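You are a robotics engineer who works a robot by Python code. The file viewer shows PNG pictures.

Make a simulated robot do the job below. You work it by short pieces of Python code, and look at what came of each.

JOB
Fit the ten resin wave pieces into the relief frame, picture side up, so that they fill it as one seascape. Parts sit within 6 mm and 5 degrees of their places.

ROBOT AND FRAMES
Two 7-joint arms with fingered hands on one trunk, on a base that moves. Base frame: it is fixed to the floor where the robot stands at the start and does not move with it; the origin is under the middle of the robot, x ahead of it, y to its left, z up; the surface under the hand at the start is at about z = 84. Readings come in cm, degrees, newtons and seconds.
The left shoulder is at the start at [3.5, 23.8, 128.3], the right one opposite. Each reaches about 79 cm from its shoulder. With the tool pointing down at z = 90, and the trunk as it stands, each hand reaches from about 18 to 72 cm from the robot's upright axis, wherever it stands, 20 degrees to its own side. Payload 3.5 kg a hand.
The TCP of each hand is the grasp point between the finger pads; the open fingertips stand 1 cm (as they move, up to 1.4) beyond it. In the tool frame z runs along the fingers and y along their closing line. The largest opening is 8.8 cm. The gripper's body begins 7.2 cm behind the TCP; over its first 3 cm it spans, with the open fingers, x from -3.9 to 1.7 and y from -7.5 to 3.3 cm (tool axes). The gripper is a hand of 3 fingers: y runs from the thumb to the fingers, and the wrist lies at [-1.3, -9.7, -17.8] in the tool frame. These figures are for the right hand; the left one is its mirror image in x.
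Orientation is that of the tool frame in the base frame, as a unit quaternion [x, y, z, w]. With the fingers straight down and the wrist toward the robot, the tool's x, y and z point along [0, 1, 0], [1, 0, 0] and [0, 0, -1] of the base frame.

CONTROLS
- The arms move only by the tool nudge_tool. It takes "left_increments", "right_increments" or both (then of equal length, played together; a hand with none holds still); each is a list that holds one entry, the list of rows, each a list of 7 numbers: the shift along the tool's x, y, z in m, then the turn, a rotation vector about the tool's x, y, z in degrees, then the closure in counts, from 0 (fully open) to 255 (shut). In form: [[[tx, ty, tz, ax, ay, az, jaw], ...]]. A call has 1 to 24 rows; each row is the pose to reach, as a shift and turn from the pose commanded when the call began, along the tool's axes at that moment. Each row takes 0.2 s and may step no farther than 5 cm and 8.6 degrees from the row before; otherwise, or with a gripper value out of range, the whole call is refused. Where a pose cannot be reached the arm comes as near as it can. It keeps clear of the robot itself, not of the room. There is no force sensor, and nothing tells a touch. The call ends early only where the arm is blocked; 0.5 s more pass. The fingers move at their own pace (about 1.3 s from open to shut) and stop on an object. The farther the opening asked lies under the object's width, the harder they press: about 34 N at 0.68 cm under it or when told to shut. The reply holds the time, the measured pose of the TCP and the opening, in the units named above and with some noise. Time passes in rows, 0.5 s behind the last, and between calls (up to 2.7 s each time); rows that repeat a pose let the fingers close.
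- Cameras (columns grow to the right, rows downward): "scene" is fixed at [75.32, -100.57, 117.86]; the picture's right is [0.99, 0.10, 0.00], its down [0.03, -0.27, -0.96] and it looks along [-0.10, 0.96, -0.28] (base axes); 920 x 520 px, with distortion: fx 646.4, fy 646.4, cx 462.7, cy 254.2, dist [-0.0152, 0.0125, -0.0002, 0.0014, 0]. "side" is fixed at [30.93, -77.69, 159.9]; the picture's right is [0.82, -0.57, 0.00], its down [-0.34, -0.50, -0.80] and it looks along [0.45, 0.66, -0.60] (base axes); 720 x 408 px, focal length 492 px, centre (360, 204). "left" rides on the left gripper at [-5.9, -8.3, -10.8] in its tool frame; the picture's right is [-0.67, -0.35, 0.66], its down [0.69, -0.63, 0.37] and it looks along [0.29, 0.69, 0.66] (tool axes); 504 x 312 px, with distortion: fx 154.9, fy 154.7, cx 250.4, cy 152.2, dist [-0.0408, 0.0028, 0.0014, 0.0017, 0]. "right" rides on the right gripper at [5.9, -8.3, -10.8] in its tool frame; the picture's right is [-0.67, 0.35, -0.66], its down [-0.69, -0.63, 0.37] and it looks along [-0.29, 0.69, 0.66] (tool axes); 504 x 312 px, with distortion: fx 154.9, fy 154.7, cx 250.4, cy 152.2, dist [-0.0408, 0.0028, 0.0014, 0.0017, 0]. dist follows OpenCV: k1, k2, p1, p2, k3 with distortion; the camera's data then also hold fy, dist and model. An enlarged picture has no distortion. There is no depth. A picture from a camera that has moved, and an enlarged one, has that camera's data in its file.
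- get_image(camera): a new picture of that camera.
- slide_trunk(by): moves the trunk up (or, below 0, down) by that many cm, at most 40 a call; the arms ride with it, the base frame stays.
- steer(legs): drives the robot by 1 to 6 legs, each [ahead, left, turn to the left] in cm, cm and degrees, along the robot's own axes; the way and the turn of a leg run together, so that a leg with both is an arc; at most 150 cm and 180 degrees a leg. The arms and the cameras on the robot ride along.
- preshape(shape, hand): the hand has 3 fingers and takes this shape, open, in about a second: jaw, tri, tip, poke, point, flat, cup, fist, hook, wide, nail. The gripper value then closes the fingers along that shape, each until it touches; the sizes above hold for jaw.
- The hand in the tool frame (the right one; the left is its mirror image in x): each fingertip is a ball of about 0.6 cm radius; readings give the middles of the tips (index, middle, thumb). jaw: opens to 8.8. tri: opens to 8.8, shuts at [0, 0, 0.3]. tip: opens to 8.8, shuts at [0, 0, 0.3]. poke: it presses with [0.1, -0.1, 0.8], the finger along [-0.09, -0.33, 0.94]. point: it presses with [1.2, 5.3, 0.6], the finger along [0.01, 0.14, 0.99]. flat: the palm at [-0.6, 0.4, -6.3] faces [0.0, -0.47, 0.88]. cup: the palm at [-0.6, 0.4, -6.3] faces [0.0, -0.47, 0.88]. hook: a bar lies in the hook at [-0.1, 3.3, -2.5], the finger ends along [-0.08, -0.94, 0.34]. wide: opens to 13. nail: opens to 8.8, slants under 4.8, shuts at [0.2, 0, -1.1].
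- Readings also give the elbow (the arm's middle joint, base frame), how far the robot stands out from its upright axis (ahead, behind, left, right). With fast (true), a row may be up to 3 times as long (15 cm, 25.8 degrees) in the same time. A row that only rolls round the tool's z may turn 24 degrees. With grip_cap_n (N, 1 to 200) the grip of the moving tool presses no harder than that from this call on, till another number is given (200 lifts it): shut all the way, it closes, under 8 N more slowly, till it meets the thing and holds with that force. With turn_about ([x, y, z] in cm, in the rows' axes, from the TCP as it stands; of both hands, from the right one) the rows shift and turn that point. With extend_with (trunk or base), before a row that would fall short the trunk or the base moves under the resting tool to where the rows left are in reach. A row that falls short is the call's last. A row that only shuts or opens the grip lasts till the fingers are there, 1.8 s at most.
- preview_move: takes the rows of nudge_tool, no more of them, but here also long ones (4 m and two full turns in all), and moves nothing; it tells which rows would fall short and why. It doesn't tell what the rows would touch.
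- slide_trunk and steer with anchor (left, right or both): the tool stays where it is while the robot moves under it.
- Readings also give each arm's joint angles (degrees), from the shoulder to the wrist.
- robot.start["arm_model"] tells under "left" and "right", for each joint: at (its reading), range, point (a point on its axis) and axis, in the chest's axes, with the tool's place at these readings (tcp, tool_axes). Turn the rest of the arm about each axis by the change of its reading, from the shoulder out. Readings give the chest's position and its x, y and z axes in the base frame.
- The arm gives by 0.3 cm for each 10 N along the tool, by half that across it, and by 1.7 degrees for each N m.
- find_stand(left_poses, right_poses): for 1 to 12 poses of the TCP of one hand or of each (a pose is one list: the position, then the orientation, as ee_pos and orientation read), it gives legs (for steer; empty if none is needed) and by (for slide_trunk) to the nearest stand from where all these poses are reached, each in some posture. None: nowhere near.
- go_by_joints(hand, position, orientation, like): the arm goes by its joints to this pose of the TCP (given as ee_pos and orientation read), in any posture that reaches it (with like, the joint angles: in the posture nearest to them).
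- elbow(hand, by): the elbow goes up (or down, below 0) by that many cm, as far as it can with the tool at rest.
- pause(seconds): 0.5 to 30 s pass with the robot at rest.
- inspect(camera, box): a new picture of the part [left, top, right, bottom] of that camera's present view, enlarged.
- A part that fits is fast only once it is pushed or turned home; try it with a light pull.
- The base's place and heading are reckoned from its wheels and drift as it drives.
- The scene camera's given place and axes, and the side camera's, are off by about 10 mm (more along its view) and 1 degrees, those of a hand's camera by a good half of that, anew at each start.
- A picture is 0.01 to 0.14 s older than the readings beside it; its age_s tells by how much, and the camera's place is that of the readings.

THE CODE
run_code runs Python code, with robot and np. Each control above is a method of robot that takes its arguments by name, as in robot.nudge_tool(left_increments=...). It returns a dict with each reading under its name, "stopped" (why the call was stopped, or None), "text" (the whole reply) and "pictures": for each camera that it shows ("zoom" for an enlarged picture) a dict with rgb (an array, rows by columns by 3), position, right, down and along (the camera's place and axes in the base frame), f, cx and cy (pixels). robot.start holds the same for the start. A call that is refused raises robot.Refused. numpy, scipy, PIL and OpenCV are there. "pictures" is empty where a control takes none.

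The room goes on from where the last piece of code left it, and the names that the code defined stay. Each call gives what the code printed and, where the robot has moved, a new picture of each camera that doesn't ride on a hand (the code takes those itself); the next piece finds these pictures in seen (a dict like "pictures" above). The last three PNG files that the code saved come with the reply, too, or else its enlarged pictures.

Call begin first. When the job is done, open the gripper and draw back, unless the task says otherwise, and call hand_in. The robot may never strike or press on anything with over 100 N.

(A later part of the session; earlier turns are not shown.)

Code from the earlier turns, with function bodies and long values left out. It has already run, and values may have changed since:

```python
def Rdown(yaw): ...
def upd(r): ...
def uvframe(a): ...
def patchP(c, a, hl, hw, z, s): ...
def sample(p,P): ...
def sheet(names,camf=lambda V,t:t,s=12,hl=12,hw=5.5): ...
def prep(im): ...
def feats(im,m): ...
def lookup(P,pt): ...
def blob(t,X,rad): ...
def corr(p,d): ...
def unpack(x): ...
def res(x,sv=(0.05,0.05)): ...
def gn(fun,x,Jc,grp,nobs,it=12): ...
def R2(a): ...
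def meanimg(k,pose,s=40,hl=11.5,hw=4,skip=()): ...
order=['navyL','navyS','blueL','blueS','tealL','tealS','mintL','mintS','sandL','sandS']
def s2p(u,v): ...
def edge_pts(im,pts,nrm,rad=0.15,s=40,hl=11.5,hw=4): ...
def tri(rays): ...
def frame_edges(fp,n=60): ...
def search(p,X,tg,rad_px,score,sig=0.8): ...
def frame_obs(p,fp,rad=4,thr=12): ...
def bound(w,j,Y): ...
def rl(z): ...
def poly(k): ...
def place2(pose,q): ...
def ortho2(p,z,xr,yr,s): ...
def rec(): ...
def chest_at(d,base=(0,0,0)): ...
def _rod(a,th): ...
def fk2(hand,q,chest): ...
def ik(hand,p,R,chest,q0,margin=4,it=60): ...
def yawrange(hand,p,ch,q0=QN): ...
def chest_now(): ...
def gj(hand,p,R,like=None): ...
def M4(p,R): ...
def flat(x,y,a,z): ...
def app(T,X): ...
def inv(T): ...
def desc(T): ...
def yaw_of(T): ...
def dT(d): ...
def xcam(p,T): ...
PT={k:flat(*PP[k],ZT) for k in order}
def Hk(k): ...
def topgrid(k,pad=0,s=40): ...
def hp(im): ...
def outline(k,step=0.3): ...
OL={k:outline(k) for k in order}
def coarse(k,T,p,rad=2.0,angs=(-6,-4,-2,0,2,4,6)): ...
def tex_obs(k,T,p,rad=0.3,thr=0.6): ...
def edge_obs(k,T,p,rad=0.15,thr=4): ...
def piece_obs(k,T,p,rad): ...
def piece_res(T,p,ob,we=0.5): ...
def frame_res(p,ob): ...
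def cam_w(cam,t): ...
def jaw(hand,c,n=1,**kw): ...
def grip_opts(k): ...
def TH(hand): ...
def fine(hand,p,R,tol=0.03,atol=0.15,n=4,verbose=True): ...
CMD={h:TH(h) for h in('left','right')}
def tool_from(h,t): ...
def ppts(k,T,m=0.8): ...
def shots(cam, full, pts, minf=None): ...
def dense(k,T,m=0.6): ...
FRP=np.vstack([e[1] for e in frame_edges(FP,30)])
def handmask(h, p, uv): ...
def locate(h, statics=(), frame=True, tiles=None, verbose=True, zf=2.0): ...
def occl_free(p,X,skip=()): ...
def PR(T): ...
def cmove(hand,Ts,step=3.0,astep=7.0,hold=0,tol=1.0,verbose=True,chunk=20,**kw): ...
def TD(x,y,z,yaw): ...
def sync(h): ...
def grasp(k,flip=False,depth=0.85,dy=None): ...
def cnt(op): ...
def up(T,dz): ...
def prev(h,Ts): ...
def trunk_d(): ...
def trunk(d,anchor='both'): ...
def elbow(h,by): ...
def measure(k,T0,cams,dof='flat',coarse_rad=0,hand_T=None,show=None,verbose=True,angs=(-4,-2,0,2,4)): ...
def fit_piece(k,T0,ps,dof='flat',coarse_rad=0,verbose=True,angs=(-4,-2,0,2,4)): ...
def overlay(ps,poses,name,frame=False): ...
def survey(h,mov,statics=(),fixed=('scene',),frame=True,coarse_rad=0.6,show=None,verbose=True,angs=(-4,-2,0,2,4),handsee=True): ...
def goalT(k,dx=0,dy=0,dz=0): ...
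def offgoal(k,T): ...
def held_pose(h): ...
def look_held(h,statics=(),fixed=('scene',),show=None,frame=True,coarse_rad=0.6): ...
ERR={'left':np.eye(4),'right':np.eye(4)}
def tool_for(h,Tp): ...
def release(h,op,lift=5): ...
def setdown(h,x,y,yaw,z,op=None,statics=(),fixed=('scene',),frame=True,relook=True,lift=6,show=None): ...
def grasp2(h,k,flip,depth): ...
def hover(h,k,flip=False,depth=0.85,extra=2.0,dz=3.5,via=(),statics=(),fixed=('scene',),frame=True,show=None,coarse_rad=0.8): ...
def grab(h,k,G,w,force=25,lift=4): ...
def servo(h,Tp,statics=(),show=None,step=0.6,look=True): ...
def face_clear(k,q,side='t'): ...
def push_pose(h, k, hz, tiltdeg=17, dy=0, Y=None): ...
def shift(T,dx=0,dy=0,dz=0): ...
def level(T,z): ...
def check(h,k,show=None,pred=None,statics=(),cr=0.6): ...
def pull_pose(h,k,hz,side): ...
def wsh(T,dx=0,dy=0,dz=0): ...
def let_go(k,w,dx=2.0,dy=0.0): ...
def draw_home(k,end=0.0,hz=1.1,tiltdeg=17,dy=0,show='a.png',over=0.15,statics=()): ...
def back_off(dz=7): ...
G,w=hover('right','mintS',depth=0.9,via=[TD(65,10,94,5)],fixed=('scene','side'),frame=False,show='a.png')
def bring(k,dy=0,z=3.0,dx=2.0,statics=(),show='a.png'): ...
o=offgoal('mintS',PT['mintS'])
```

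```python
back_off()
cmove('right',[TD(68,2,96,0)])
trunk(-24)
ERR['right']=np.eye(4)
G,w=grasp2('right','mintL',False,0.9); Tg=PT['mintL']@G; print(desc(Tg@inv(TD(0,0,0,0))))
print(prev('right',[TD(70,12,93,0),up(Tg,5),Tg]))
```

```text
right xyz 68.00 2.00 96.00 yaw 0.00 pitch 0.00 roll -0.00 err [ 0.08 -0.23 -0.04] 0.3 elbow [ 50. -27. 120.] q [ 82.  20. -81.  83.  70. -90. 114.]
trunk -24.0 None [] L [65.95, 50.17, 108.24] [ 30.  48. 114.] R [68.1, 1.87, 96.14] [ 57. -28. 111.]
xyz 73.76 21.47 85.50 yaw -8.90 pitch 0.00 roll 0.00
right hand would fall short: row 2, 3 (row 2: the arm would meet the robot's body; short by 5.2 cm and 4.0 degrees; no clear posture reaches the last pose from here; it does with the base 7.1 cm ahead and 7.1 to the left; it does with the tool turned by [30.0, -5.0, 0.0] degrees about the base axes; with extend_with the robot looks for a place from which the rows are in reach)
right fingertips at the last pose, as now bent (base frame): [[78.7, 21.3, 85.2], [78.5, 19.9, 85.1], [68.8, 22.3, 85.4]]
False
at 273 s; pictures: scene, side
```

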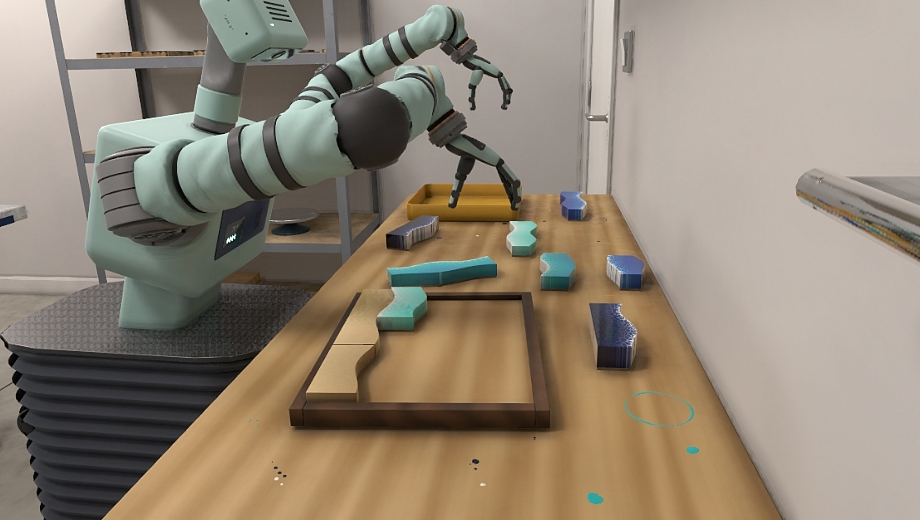

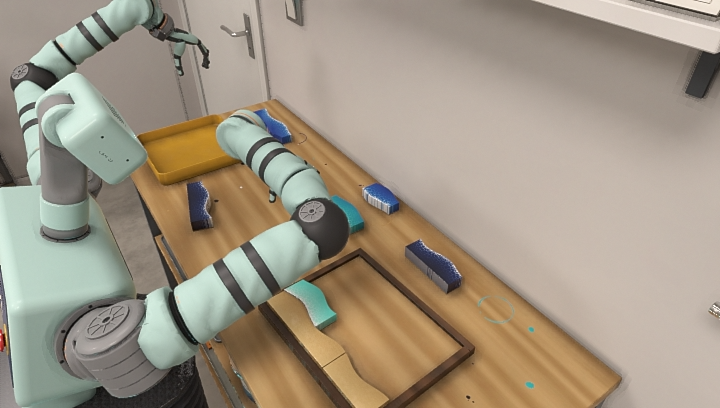

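```python
def pdist(k,T,others=None):
    P=app(T,np.c_[OL[k][0],np.zeros(len(OL[k][0]))])[:,:2]; out={}
    for o in order:
        if o==k: continue
        Q=app(PT[o],np.c_[OL[o][0],np.zeros(len(OL[o][0]))])[:,:2]; out[o]=np.linalg.norm(P[:,None]-Q[None],axis=-1).min()
    out['frame']=np.linalg.norm(P[:,None]-FRP[None,:,:2],axis=-1).min()
    return {a:round(float(b),1) for a,b in sorted(out.items(),key=lambda a:a[1])[:3]}
print(pdist('mintL',flat(63.5,16,18,84)))
trunk(-10,anchor=None)
cmove('right',[TD(70,-38,104,0)])
gj('right',[70,-40,104],Rdown(0)); sync('right')
gj('left',[70,28,104],Rdown(0)); sync('left')
ERR['left']=np.eye(4)
G,w=hover('left','mintL',depth=0.9,extra=1.8,fixed=('scene','side'),frame=False)
grab('left','mintL',G,w,force=14,lift=4)
look_held('left',fixed=('scene','side'),frame=False,show='a.png')
```

```text
{'navyL': 2.3, 'tealL': 3.3, 'tealS': 9.8}
trunk -10.0 None [] L [66.13, 50.27, 122.01] [ 32.  49. 125.] R [68.34, 1.86, 109.75] [ 50. -27. 130.]
right xyz 70.00 -38.00 104.00 yaw 0.00 pitch 0.00 roll 0.00 err [-0.33 -0.12  0.02] 0.54 elbow [ 34. -53. 125.] q [ 84.  90. -77. 107.  92. -62.  62.]
ik [  44.   33.   16.  101.   80. -135.   54.] 0.01 elbow [ 41. -41. 100.]
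None [70.0, -40.0, 103.96] [41.1, 46.4, 6.4, 101.7, 85.4, -123.5, 57.2] [39.2, -46.36, 103.19]
ik [  46.   28.   11.  106.   80. -143.   64.] 0.01 elbow [43. 32. 99.]
None [69.93, 27.97, 103.93] [49.5, 66.1, -22.7, 107.5, 88.4, -101.1, 70.7] [38.24, 45.26, 111.57]
left xyz 73.73 21.27 89.00 yaw -7.67 pitch 0.00 roll 0.00 err [-0.07 -0.15  0.34] 0.26 elbow [ 40.  39. 103.] q [ 44.  48. -31.  95.  65. -83.  56.]
 hand xyz 73.70 20.99 89.19 yaw -7.88 pitch 0.14 roll -0.09 | true-read [ 0.13 -0.14  0.05] [-0. -0.  0.]
  mintL xyz 73.81 21.13 84.00 yaw -1.06 pitch 0.00 roll 0.00 | coarse 0.83 | off goal [17.18 55.66 -1.5  -4.16]
  obs le/mintL:57+78(0.06) sc/mintL:50+79(0.06) si/mintL:63+82(0.05)
left xyz 73.60 21.40 85.45 yaw -7.68 pitch 0.00 roll 0.00 err [0.21 0.08 0.21] 0.22 elbow [ 40.  39. 101.] q [ 41.  46. -32.  92.  60. -77.  53.]
grip 3.41 expected 3.78 [[-0.55, 2.33, 0.29], [0.94, 2.04, 0.34], [-0.06, -2.44, 0.19]]
left xyz 73.60 21.40 89.45 yaw -7.68 pitch 0.00 roll 0.00 err [0.12 0.11 0.08] 0.32 elbow [ 40.  40. 103.] q [ 44.  48. -31.  96.  65. -83.  56.]
after lift 3.21
 hand xyz 73.71 21.46 89.40 yaw -8.28 pitch -0.22 roll 0.19 | true-read [-0.08 -0.17 -0.02] [ 0.21 -0.01 -0.41]
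  mintL xyz 73.54 21.19 87.89 yaw -0.73 pitch 0.58 roll -0.52 | coarse 0.67 | off goal [16.92 55.74  2.39 -3.83]
  obs le/mintL:33+48(0.17) le/mintL:16+2(0.40) sc/mintL:11+53(0.39) si/mintL:59+79(0.33)
at 296 s; pictures: scene, side, a.png
```

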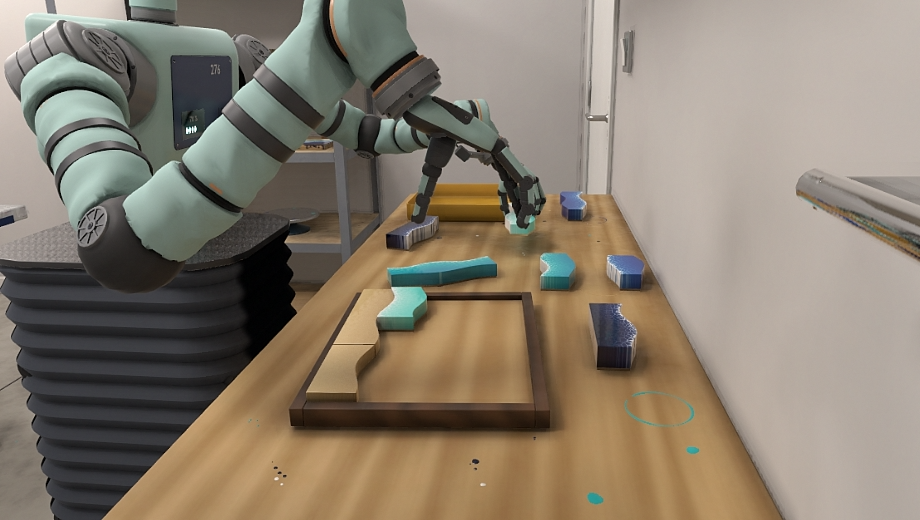

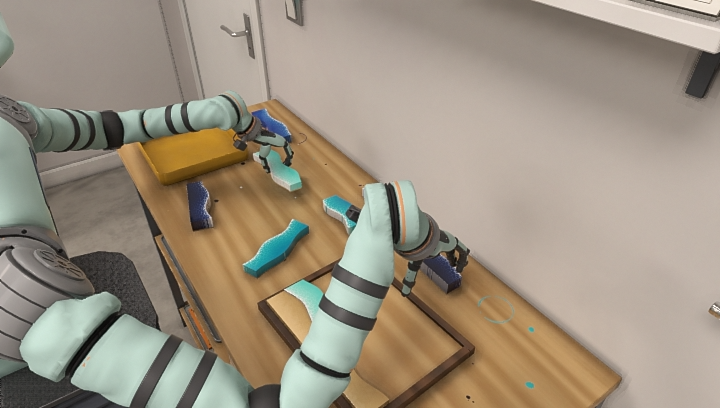

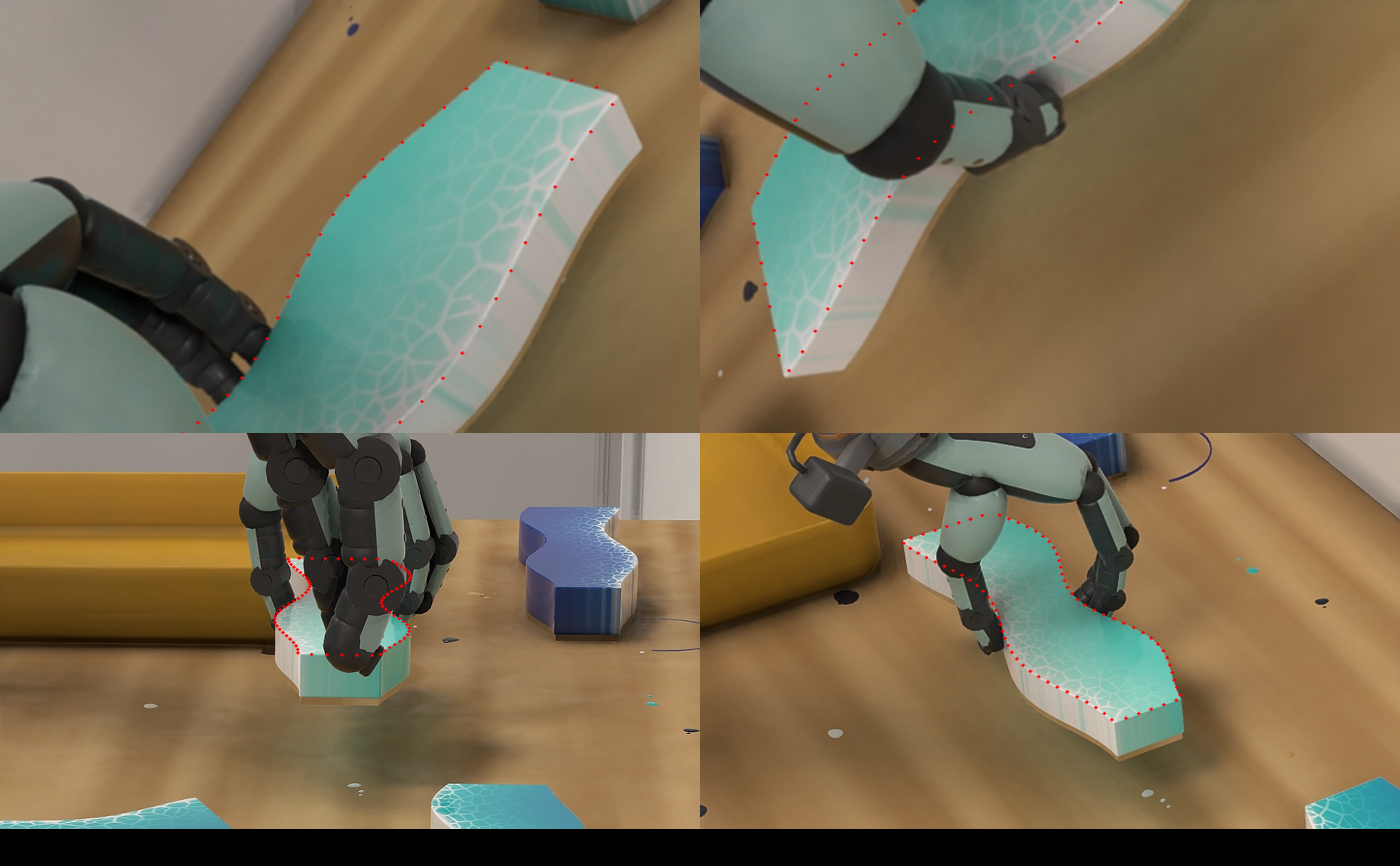

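```python
print(pdist('mintL',flat(64.2,15.8,14,84)))
Tt=tool_for('left',flat(64.2,15.8,14,84))
cmove('left',[up(Tt,4)],step=2)
setdown('left',64.2,15.8,14,84,relook=False,op=5.6)
cmove('left',[TD(66,30,98,5),TD(68,50,106,10)],step=3)
trunk(-14)
ERR['right']=np.eye(4)
G,w=hover('right','mintL',depth=0.9,extra=1.8,via=[TD(68,-10,98,5),TD(65,10,94,5)],fixed=('scene','side'),frame=False)
grab('right','mintL',G,w,force=14,lift=6)
cmove('right',[TD(65,5,95,0),TD(68,-22,95,0)],step=3)
trunk(-4)
bring('mintL',dy=-0.03,z=3.0,dx=2.1,statics=['mintS'])
```

```text
{'tealL': 2.8, 'navyL': 3.5, 'tealS': 9.5}
left xyz 64.40 16.18 89.55 yaw 6.86 pitch -0.69 roll 0.58 err [ 0.08 -0.03  0.23] 0.3 elbow [ 38.  38. 100.] q [  38.   44.  -35.  120.   61. -113.   97.]
left xyz 64.40 16.18 86.75 yaw 6.86 pitch -0.69 roll 0.58 err [-0.13 -0.22  0.24] 0.24 elbow [37. 38. 99.] q [  36.   44.  -37.  117.   55. -107.   95.]
left xyz 64.40 16.18 85.55 yaw 6.86 pitch -0.69 roll 0.58 err [-0.11 -0.18  0.22] 0.24 elbow [37. 39. 98.] q [  35.   43.  -38.  116.   52. -105.   94.]
released 5.91
left xyz 64.40 16.18 91.55 yaw 6.86 pitch -0.69 roll 0.58 err [-0.02 -0.17  0.19] 0.24 elbow [ 39.  38. 100.] q [  39.   44.  -33.  121.   65. -117.   99.]
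left xyz 68.00 50.00 106.00 yaw 10.00 pitch 0.00 roll 0.00 err [0.04 0.01 0.02] 0.16 elbow [ 32.  49. 112.] q [ 32.  74.   4.  86.  94. -96.  42.]
trunk -14.0 None [] L [67.79, 50.03, 106.18] [ 33.  49. 110.] R [69.99, -39.99, 104.12] [ 41. -48. 102.]
right xyz 64.06 16.12 89.00 yaw 6.15 pitch 0.00 roll 0.00 err [-0.07  0.15 -0.11] 0.42 elbow [ 50. -14. 106.] q [  86.   -3.  -66.   71.   67. -107.  114.]
 hand xyz 64.13 16.26 88.92 yaw 6.05 pitch 0.27 roll -0.19 | true-read [ 0.13 -0.07 -0.01] [-0.01 -0.01 -0.01]
  mintL xyz 64.27 15.65 84.00 yaw 13.66 pitch 0.00 roll 0.00 | coarse 0.71 | off goal [ 7.34 50.73 -1.5  10.56]
  obs ri/mintL:42+65(0.08) sc/mintL:74+87(0.06) si/mintL:19+45(0.12)
right xyz 64.00 16.04 85.51 yaw 5.82 pitch 0.01 roll 0.02 err [ 0.   -0.04 -0.12] 0.49 elbow [ 50. -15. 107.] q [ 89.  -1. -76.  70.  68. -98. 117.]
grip 3.39 expected 3.7 [[0.52, 2.17, 0.29], [-0.89, 2.6, 0.3], [-0.05, -2.32, 0.25]]
right xyz 64.00 16.04 91.51 yaw 5.82 pitch 0.01 roll 0.02 err [ 0.07 -0.14  0.13] 0.47 elbow [ 51. -15. 110.] q [  93.    1.  -70.   74.   75. -106.  118.]
after lift 3.36
right xyz 68.00 -22.00 95.00 yaw 0.00 pitch 0.00 roll 0.00 err [ 0.03 -0.12 -0.21] 0.3 elbow [ 44. -49. 111.] q [ 71.  67. -56. 120.  80. -94.  98.]
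trunk -4.0 None [] L [68.03, 49.8, 105.97] [ 31.  47. 114.] R [68.03, -22.1, 94.74] [ 41. -47. 116.]
right xyz 61.80 -34.98 90.00 yaw -4.75 pitch 0.00 roll 0.00 err [ 0.08 -0.09 -0.16] 0.21 elbow [ 32. -54. 117.] q [ 39.  75. -58. 114.  51. -63.  87.]
 hand xyz 61.90 -35.07 89.99 yaw -4.47 pitch 0.20 roll 0.36 | true-read [ 0.22 -0.02 -0.04] [0.07 0.   0.05]
  mintL xyz 61.71 -35.42 88.45 yaw 1.95 pitch 0.82 roll -0.85 | coarse 0.49 | off goal [ 1.94 -0.13  2.95 -1.15]
  obs ri/frame:0+134(0.00) ri/frame:0+22(0.25) ri/frame:0+118(0.01) ri/frame:0+8(0.51) ri/mintS:29+41(0.12) ri/mintL:45+57(0.11) sc/mintL:75+77(0.13)
at 330 s; pictures: scene, side, a.png
```

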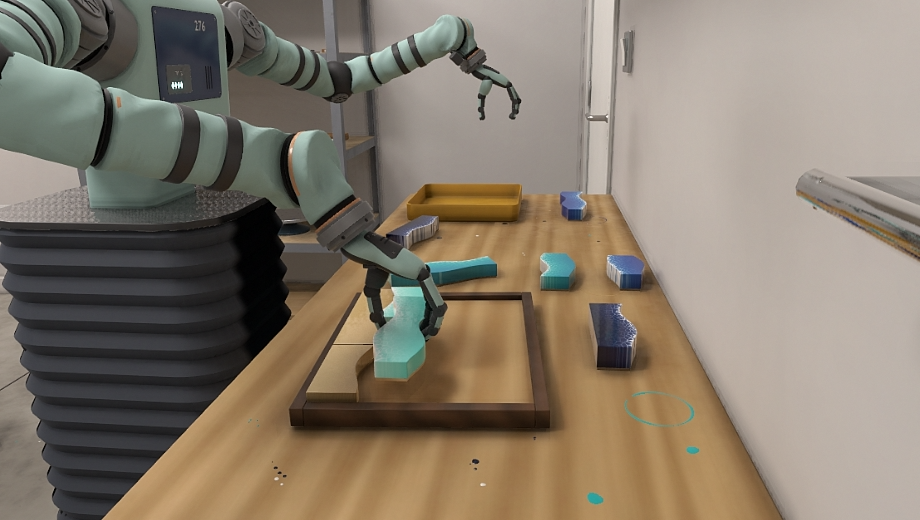

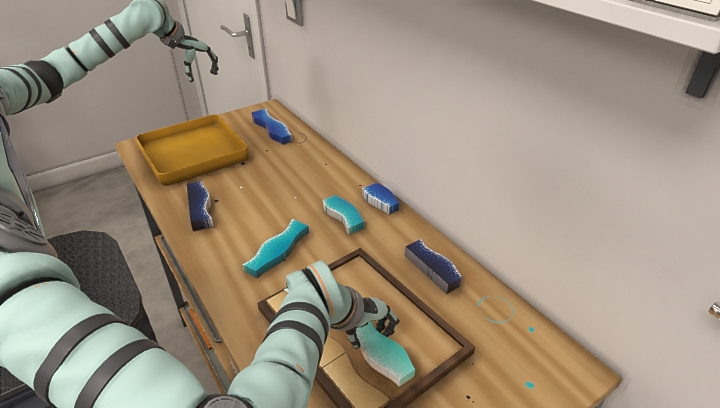

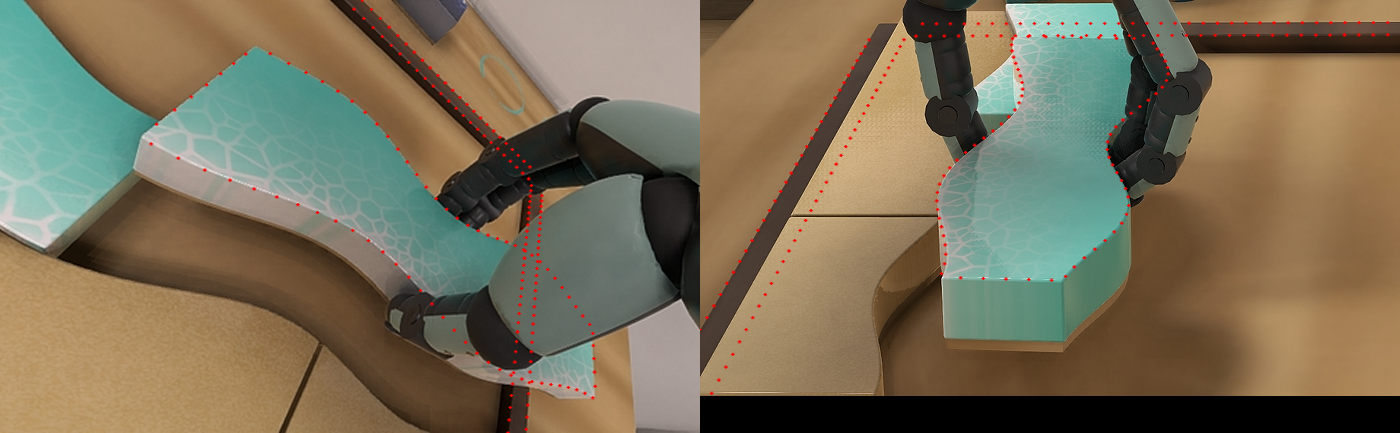

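```python
servo('right',goalT('mintL',2.1,-0.12,2.3))
servo('right',goalT('mintL',2.1,-0.03,1.0))
servo('right',goalT('mintL',2.1,0.0,0.3))
o=offgoal('mintL',PT['mintL']); assert o[2]<0.45 and abs(o[1])<0.15
let_go('mintL',w,dx=2.1,dy=0.0)
draw_home('mintL',end=-0.12,hz=1.1)
```

```text
hand xyz 61.97 -35.07 89.34 yaw -3.46 pitch -0.61 roll 0.83 | true-read [ 0.06 -0.05 -0.  ] [-0.01  0.05  0.01]
  mintL xyz 61.82 -35.41 87.79 yaw 3.04 pitch 0.08 roll -0.25 | coarse 0.00 | off goal [ 2.04 -0.12  2.29 -0.06]
  obs ri/frame:0+98(0.02) ri/frame:0+15(0.08) ri/frame:0+116(0.02) ri/frame:0+6(0.18) ri/mintL:45+57(0.09) sc/mintL:75+76(0.14)
 hand xyz 62.10 -34.94 88.08 yaw -3.45 pitch -0.41 roll 1.40 | true-read [0.2  0.04 0.12] [-0.07  0.07 -0.01]
  mintL xyz 61.94 -35.28 86.55 yaw 3.04 pitch 0.37 roll 0.16 | coarse 0.00 | off goal [ 2.17  0.01  1.05 -0.06]
  obs ri/frame:0+93(0.02) ri/frame:0+7(0.02) ri/frame:0+97(0.00) ri/mintL:45+57(0.07) sc/mintL:75+74(0.11)
 hand xyz 62.05 -34.89 87.33 yaw -3.51 pitch -0.93 roll 1.43 | true-read [0.25 0.06 0.1 ] [0.03 0.01 0.01]
  mintL xyz 61.89 -35.22 85.79 yaw 3.02 pitch -0.04 roll 0.20 | coarse 0.00 | off goal [ 2.12  0.07  0.29 -0.08]
  obs ri/frame:0+93(0.01) ri/mintL:44+57(0.07) sc/mintL:75+76(0.12)
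released 4.55
right xyz 61.79 -35.01 91.44 yaw -3.44 pitch -0.92 roll 1.19 err [0.08 0.06 0.09] 0.45 elbow [ 32. -55. 119.] q [ 40.  77. -58. 116.  52. -61.  86.]
push [ 2.482 -0.058] [-6.921  0.414  4.241]
 hand xyz 60.25 -35.03 90.37 yaw 3.28 pitch 16.89 roll -0.21 | true-read [ 0.1  -0.07  0.01] [-0.05  0.06  0.01]
  mintL xyz 61.77 -35.35 85.50 yaw 3.39 pitch 0.00 roll 0.00 | coarse 0.72 | off goal [ 2.   -0.06  0.    0.29]
  obs ri/frame:0+66(0.19) ri/frame:0+41(0.24) ri/frame:0+84(0.05) ri/frame:0+49(0.26) ri/mintL:53+63(0.05) sc/mintL:75+67(0.08)
 hand xyz 58.09 -35.22 88.42 yaw 3.23 pitch 16.84 roll -0.26 | true-read [ 0.16 -0.03 -0.06] [-0.04  0.08  0.04]
  mintL xyz 60.03 -35.41 85.50 yaw 5.37 pitch 0.00 roll 0.00 | coarse 0.73 | off goal [ 0.26 -0.02  0.    2.27]
  obs ri/frame:0+10(0.25) ri/frame:0+25(0.01) ri/frame:0+77(0.02) ri/frame:0+24(0.23) ri/mintL:48+56(0.05) sc/mintL:75+72(0.08)
 hand xyz 57.58 -35.22 88.44 yaw 3.27 pitch 16.86 roll -0.24 | true-read [-0.01 -0.   -0.13] [-0.01  0.05 -0.01]
  mintL xyz 59.63 -35.43 85.50 yaw 3.05 pitch 0.00 roll 0.00 | coarse 0.69 | off goal [-0.15 -0.02  0.   -0.05]
  obs ri/frame:0+11(0.01) ri/frame:0+15(0.01) ri/frame:0+76(0.01) ri/frame:0+27(0.02) ri/mintL:49+56(0.04) sc/mintL:75+61(0.07)
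[[0.47, 4.89, 0.22], [-0.93, 5.15, 0.35], [0.03, -5.02, 0.06]] [32.78, -53.71, 119.38]
at 352 s; pictures: scene, side, a.png
```

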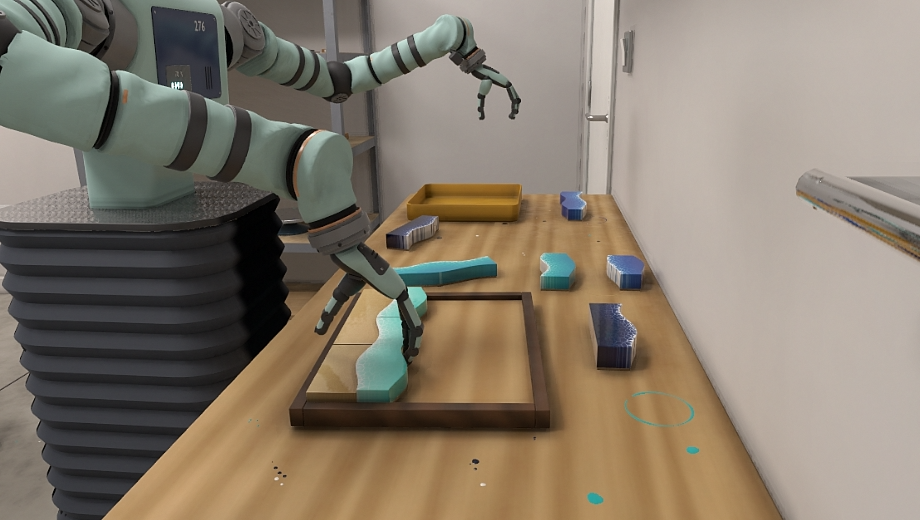

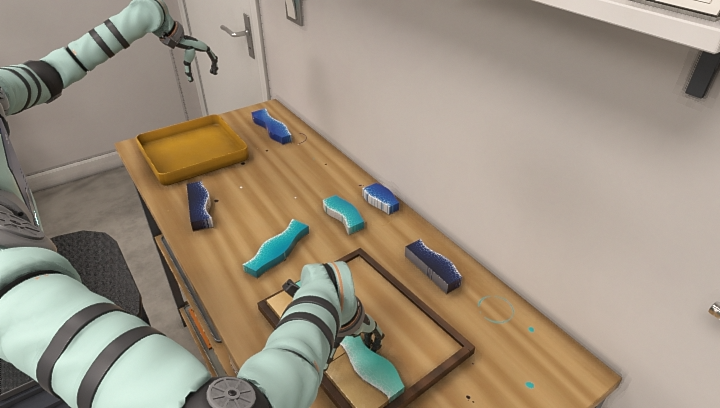

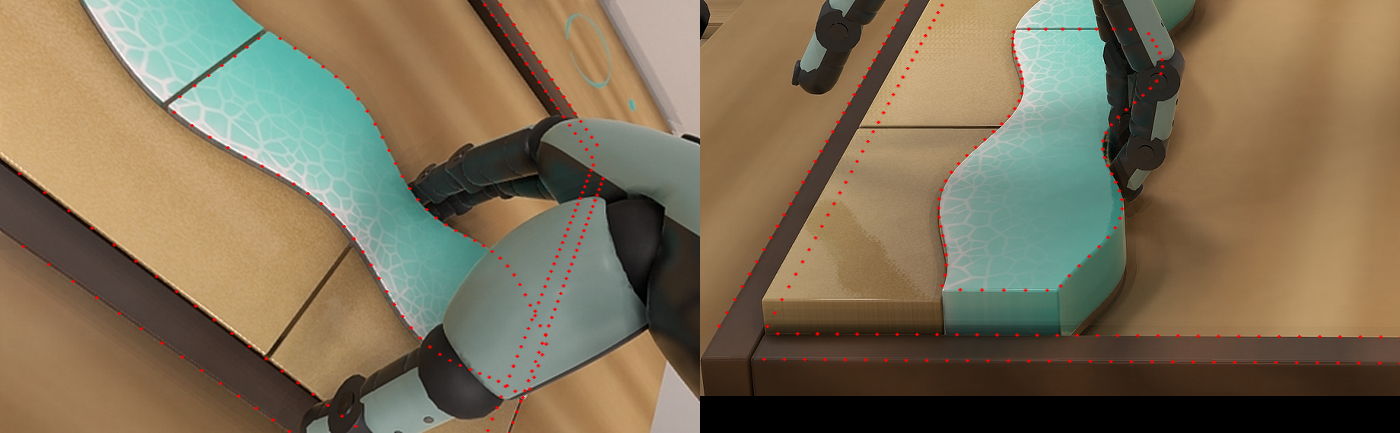

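```python
back_off()
cmove('right',[TD(66,-20,97,0)])
ERR['right']=np.eye(4)
G,w=grasp2('right','tealL',False,1.0); Tg=PT['tealL']@G; print(desc(Tg@inv(TD(0,0,0,0))),w)
print(prev('right',[TD(63,-6,95,-35),up(Tg,5),Tg]))
```

```text
right xyz 66.00 -20.00 97.00 yaw 0.00 pitch 0.00 roll 0.00 err [ 0.2  -0.03  0.1 ] 0.42 elbow [ 42. -46. 118.] q [ 61.  56. -65. 112.  65. -87.  98.]
xyz 61.50 -1.39 85.70 yaw -69.48 pitch 0.00 roll 0.00 5.45218887334603
right hand would fall short: row 2, 3 (row 2: the arm would meet the robot's body; short by 0.5 cm and 3.0 degrees; another posture of the arm reaches the last pose; with extend_with the robot looks for a place from which the rows are in reach)
right fingertips at the last pose, as now bent (base frame): [[63.9, -5.9, 85.5], [62.5, -6.5, 85.4], [60.0, 3.2, 85.6]]
False
at 358 s; pictures: scene, side
```

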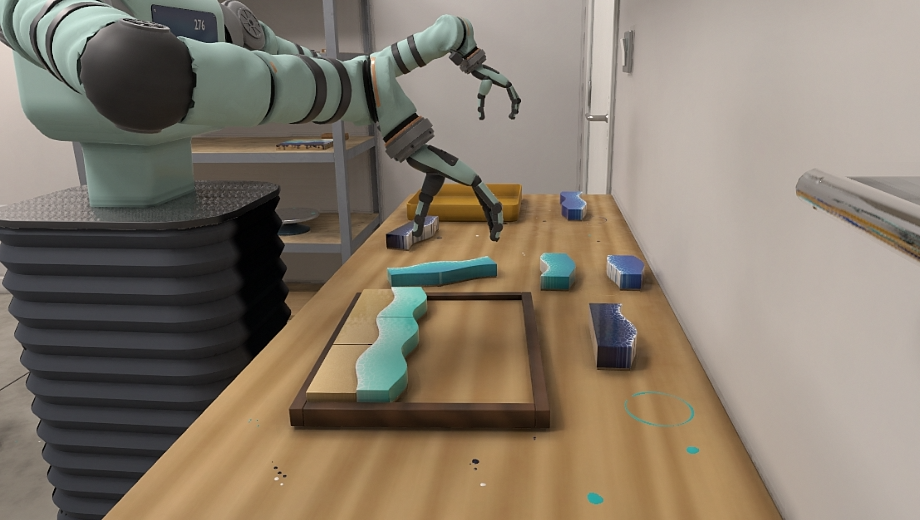

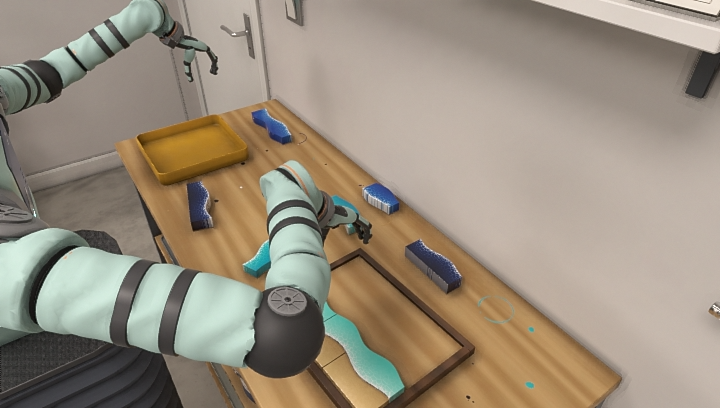

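```python
cmove('right',[TD(62,-44,104,0)]); gj('right',[62,-46,104],Rdown(0)); sync('right')
sync('left'); ERR['left']=np.eye(4)
G,w=hover('left','tealL',depth=1.0,extra=1.8,via=[TD(66,25,100,-10),TD(63,5,95,-50)],fixed=('scene','side'),frame=True)
grab('left','tealL',G,w,force=14,lift=3)
look_held('left',fixed=('scene','side'),frame=False)
print(pdist('tealL',flat(63,2,0,84)))
Tt=tool_for('left',flat(63,2,0,84)); assert prev('left',[up(Tt,3),Tt])
cmove('left',[up(Tt,3)],step=2)
setdown('left',63,2,0,84,relook=False,op=7.2)
cmove('left',[TD(66,20,98,0),TD(68,44,106,10)],step=3)
```

```text
right xyz 62.00 -44.00 104.00 yaw 0.00 pitch 0.00 roll 0.00 err [ 0.22 -0.04  0.15] 0.42 elbow [ 26. -56. 129.] q [ 48.  98. -55. 113.  85. -52.  55.]
ik [  23.   36.   23.  109.   81. -125.   42.] 0.02 elbow [ 31. -45. 102.]
None [62.01, -45.97, 103.96] [17.2, 51.9, 13.6, 108.8, 84.5, -107.5, 45.3] [27.79, -50.36, 107.04]
left xyz 61.31 -1.46 89.20 yaw -69.05 pitch 0.00 roll 0.00 err [-0.02  0.02  0.17] 0.44 elbow [ 40.  29. 102.] q [ 40.  24. -40.  94.  78. -81.   5.]
 hand xyz 61.26 -1.62 89.25 yaw -69.00 pitch 0.24 roll -0.26 | true-read [-0.15 -0.04 -0.05] [-0.    0.01 -0.03]
  tealL xyz 61.36 -1.08 84.00 yaw -67.79 pitch 0.00 roll 0.00 | coarse 0.70 | off goal [ -0.91  22.32  -1.5  -70.56]
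  obs le/frame:0+222(0.23) le/tealL:50+69(0.14) sc/tealL:67+83(0.12) si/tealL:45+75(0.12)
left xyz 61.46 -1.42 85.75 yaw -68.98 pitch -0.00 roll 0.01 err [-0.04  0.09 -0.01] 0.26 elbow [ 38.  28. 102.] q [ 37.  23. -41.  89.  74. -75.  -1.]
grip 5.19 expected 5.51 [[-0.57, 2.74, 0.31], [0.97, 2.63, 0.34], [-0.03, -3.61, 0.27]]
left xyz 61.46 -1.42 88.75 yaw -68.98 pitch -0.00 roll 0.01 err [-0.13  0.19  0.05] 0.26 elbow [ 39.  29. 102.] q [ 39.  24. -39.  94.  77. -81.   4.]
after lift 5.14
 hand xyz 61.27 -1.41 88.71 yaw -68.97 pitch -0.40 roll 0.02 | true-read [-0.13 -0.04  0.04] [-0.02 -0.03 -0.09]
  tealL xyz 60.97 -0.64 87.02 yaw -68.25 pitch 0.11 roll -2.24 | coarse 0.42 | off goal [ -1.28  22.77   1.52 -71.02]
  obs le/tealL:49+46(0.14) sc/tealL:45+77(0.19) si/tealL:47+71(0.24)
{'frame': 6.5, 'mintS': 8.3, 'navyL': 8.9}
left xyz 63.95 1.98 88.65 yaw -0.66 pitch -0.45 roll 2.27 err [-0.11  0.15  0.1 ] 0.34 elbow [36. 23. 98.] q [  32.   11.  -37.  100.   32. -107.   79.]
left xyz 63.95 1.98 86.85 yaw -0.66 pitch -0.45 roll 2.27 err [0.1  0.12 0.11] 0.51 elbow [36. 24. 98.] q [  31.   12.  -39.   97.   30. -103.   79.]
left xyz 63.95 1.98 85.65 yaw -0.66 pitch -0.45 roll 2.27 err [-0.08  0.04  0.09] 0.39 elbow [35. 24. 98.] q [  31.   12.  -40.   96.   29. -100.   78.]
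released 7.38
left xyz 63.95 1.98 91.65 yaw -0.66 pitch -0.45 roll 2.27 err [-0.12  0.01  0.34] 0.39 elbow [37. 23. 99.] q [  35.   12.  -36.  102.   38. -114.   82.]
left xyz 68.00 44.00 106.00 yaw 10.00 pitch 0.00 roll 0.00 err [-0.13  0.06  0.41] 0.24 elbow [ 33.  44. 109.] q [  30.   52.   10.   93.   77. -108.   47.]
at 393 s; pictures: scene, side, 822_zoom.png, 823_zoom.png, 824_zoom.png
```

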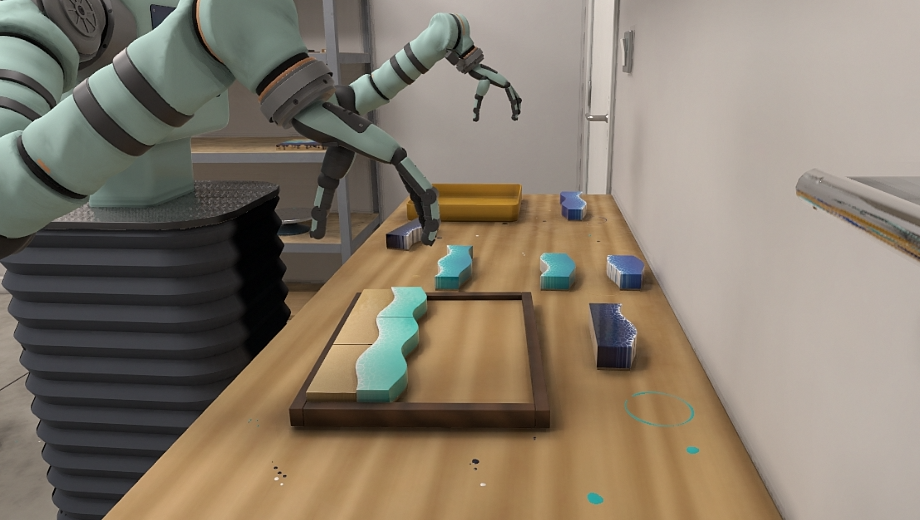

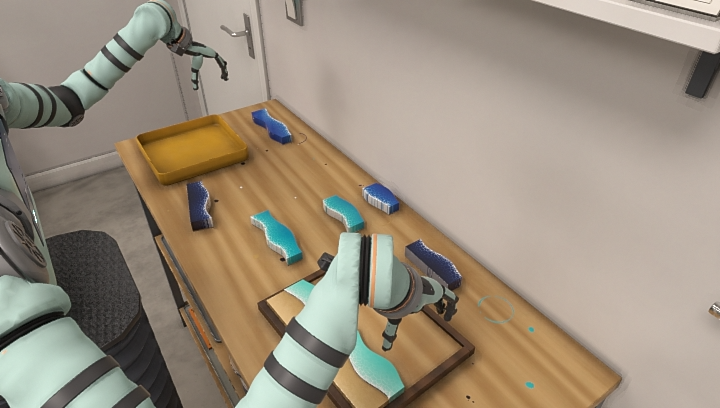

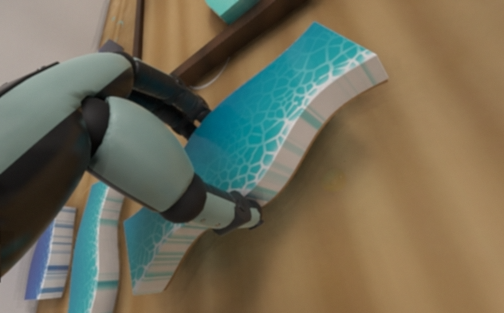

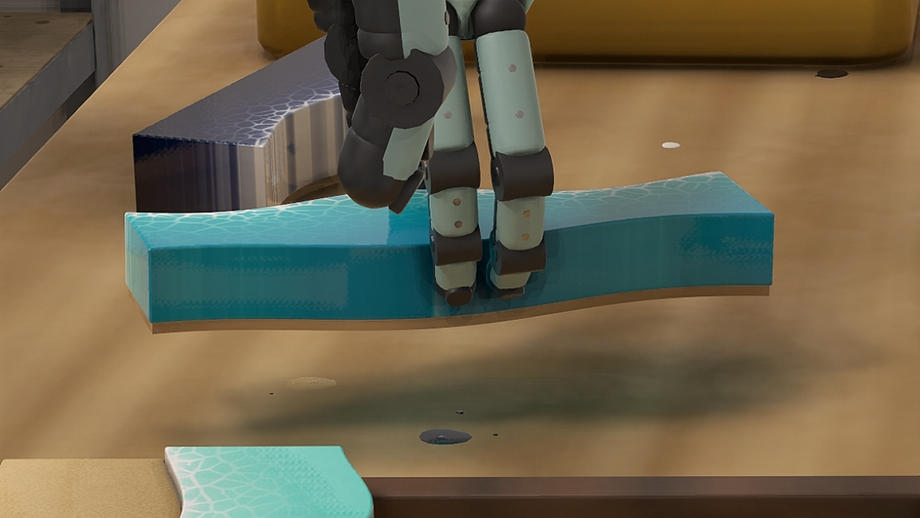

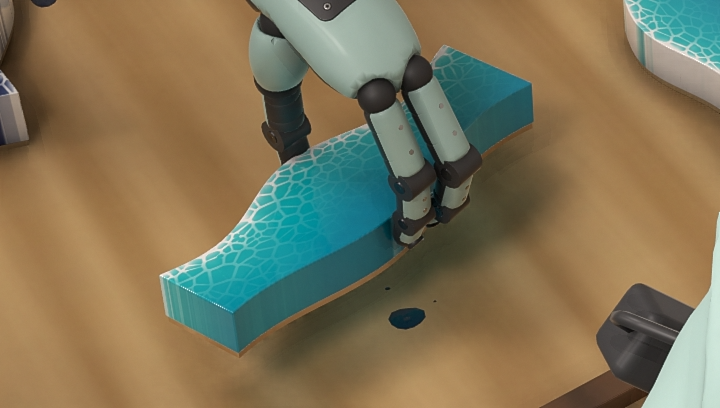

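```python
ERR['right']=np.eye(4)
G,w=hover('right','tealL',depth=1.0,extra=1.8,via=[TD(66,-20,99,0),TD(64,-2,94,0)],fixed=('scene',),frame=True)
grab('right','tealL',G,w,force=14,lift=6)
bring('tealL',dy=-0.1,z=3.0,dx=2.0,statics=['mintS'])
```

```text
right xyz 63.34 2.01 89.20 yaw -1.65 pitch 0.00 roll 0.00 err [ 0.01 -0.02 -0.17] 0.38 elbow [ 41. -25. 102.] q [  46.    6.  -52.   86.   39. -108.  100.]
 hand xyz 63.47 1.92 89.05 yaw -1.46 pitch -0.05 roll -0.34 | true-read [ 0.27 -0.16 -0.02] [-0.03 -0.05  0.02]
  tealL xyz 62.97 2.12 84.00 yaw -1.54 pitch 0.00 roll 0.00 | coarse 0.63 | off goal [ 0.88 25.42 -1.5  -4.31]
  obs ri/tealL:46+70(0.13) sc/tealL:69+82(0.11)
right xyz 63.03 2.28 85.72 yaw -3.21 pitch 0.05 roll 0.03 err [ 0.16 -0.13 -0.04] 0.17 elbow [ 41. -24. 102.] q [  46.    6.  -55.   82.   36. -102.  102.]
grip 4.91 expected 5.45 [[0.56, 3.14, 0.35], [-0.87, 3.37, 0.29], [0.01, -3.01, 0.33]]
right xyz 63.03 2.28 91.72 yaw -3.21 pitch 0.05 roll 0.03 err [ 0.18 -0.19 -0.  ] 0.13 elbow [ 41. -24. 103.] q [  47.    4.  -49.   89.   42. -116.  102.]
after lift 4.91
right xyz 65.86 -23.27 90.20 yaw 1.12 pitch 0.00 roll 0.00 err [ 0.22 -0.19  0.  ] 0.43 elbow [ 35. -45. 104.] q [ 32.  42. -36. 106.  51. -89.  74.]
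 hand xyz 66.05 -23.46 90.18 yaw 1.09 pitch -0.15 roll 0.35 | true-read [ 0.09 -0.09  0.05] [ 0.04  0.08 -0.02]
  tealL xyz 65.63 -23.46 88.39 yaw 2.10 pitch -0.40 roll -0.69 | coarse 0.54 | off goal [ 2.1  -0.27  2.89 -0.67]
  obs ri/frame:0+26(0.24) ri/frame:0+8(0.28) ri/frame:0+79(0.20) ri/mintS:42+64(0.12) ri/tealL:43+54(0.16) sc/tealL:68+83(0.11)
at 410 s; pictures: scene, side, a.png
```

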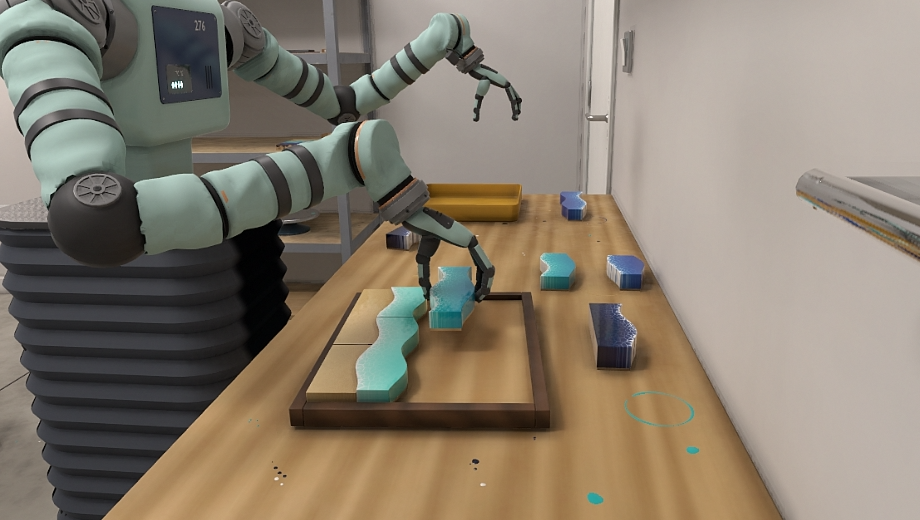

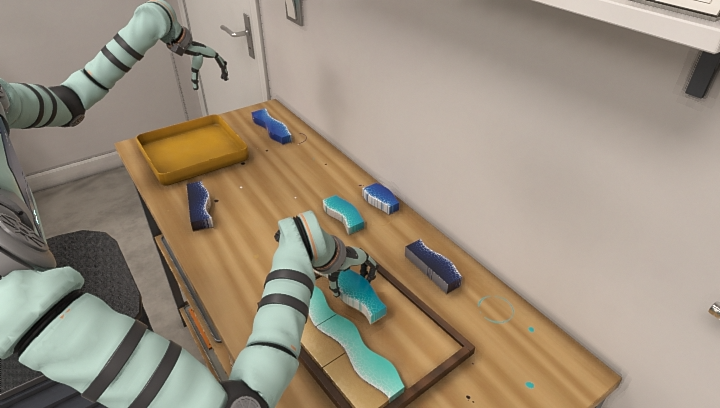

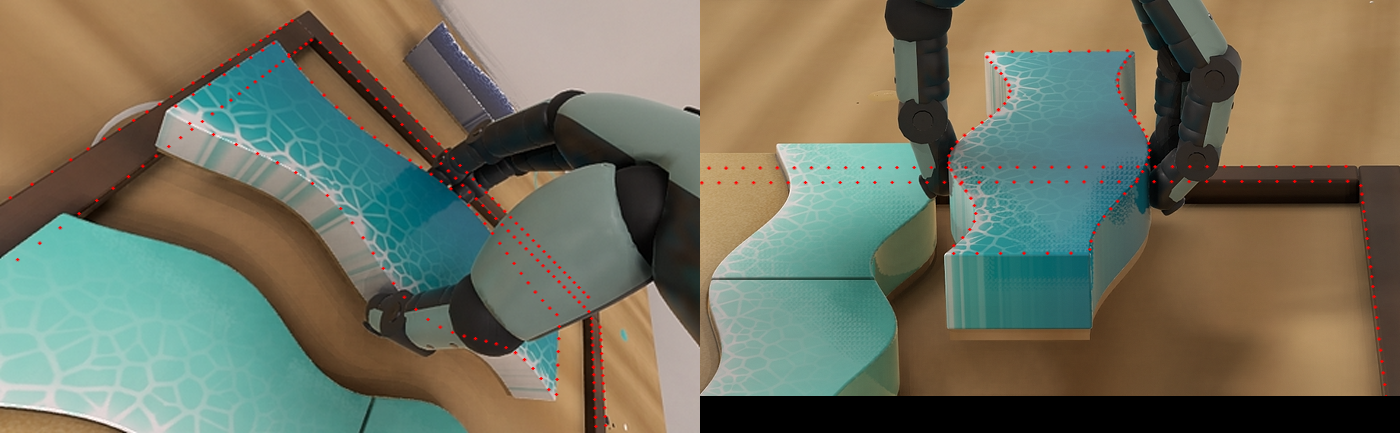

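```python
servo('right',goalT('tealL',2.0,-0.12,1.1))
servo('right',goalT('tealL',2.0,-0.04,0.3))
o=offgoal('tealL',PT['tealL']); assert o[2]<0.45 and abs(o[1])<0.15
let_go('tealL',w,dx=2.0,dy=0.0)
draw_home('tealL',end=-0.22,hz=1.1,over=0.1)
```

```text
hand xyz 66.01 -23.31 88.36 yaw 2.02 pitch 0.40 roll 0.61 | true-read [ 0.13 -0.11 -0.05] [-0.02 -0.02  0.02]
  tealL xyz 65.55 -23.34 86.57 yaw 2.33 pitch 0.49 roll -0.42 | coarse 0.00 | off goal [ 2.02 -0.14  1.07 -0.44]
  obs ri/frame:0+18(0.21) ri/frame:0+8(0.27) ri/frame:0+69(0.03) ri/frame:0+3(0.26) ri/tealL:43+55(0.12) sc/tealL:69+84(0.13)
 hand xyz 65.93 -23.17 87.62 yaw 2.00 pitch 0.02 roll 1.16 | true-read [ 0.21 -0.02  0.09] [-0.   -0.13  0.01]
  tealL xyz 65.49 -23.19 85.82 yaw 2.55 pitch 0.13 roll 0.36 | coarse 0.00 | off goal [ 1.98  0.    0.32 -0.22]
  obs ri/frame:0+16(0.21) ri/frame:0+8(0.06) ri/frame:0+68(0.02) ri/tealL:42+55(0.16) sc/tealL:69+82(0.13)
released 6.55
right xyz 65.74 -23.14 91.71 yaw 2.21 pitch 0.02 roll 0.81 err [0.2  0.15 0.14] 0.54 elbow [ 35. -45. 105.] q [ 33.  43. -35. 108.  54. -90.  73.]
push [ 3.637 -2.352] [-5.778  0.501  4.201]
 hand xyz 65.17 -22.81 90.70 yaw 0.71 pitch 16.73 roll 0.51 | true-read [ 0.15 -0.08  0.  ] [ 0.01  0.09 -0.03]
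  tealL xyz 65.52 -23.21 85.50 yaw 2.87 pitch 0.00 roll 0.00 | coarse 0.72 | off goal [ 2.   -0.02  0.    0.1 ]
  obs ri/frame:0+33(0.23) ri/frame:0+23(0.03) ri/frame:0+75(0.02) ri/tealL:48+58(0.12) sc/tealL:66+84(0.13)
 hand xyz 62.86 -23.03 88.37 yaw 0.56 pitch 17.31 roll -0.14 | true-read [ 0.1  -0.03 -0.06] [ 0.04 -0.01 -0.02]
  tealL xyz 63.68 -23.42 85.50 yaw 3.33 pitch 0.00 roll 0.00 | coarse 0.60 | off goal [ 0.15 -0.12  0.    0.56]
  obs ri/frame:0+34(0.02) ri/frame:0+27(0.01) ri/frame:0+83(0.02) ri/tealL:43+54(0.13) sc/tealL:65+81(0.17)
 hand xyz 62.38 -23.01 88.45 yaw 0.57 pitch 17.25 roll -0.13 | true-read [ 0.06 -0.01 -0.14] [0.03 0.06 0.13]
  tealL xyz 63.32 -23.40 85.50 yaw 2.73 pitch 0.00 roll 0.00 | coarse 0.67 | off goal [-0.2  -0.08  0.   -0.04]
  obs ri/frame:0+37(0.01) ri/frame:0+30(0.01) ri/frame:0+78(0.02) ri/frame:0+6(0.01) ri/tealL:43+54(0.11) sc/tealL:65+84(0.16)
[[0.49, 4.88, 0.16], [-0.88, 5.13, 0.3], [-0.06, -5.0, 0.13]] [37.06, -43.54, 105.54]
at 422 s; pictures: scene, side, a.png
```

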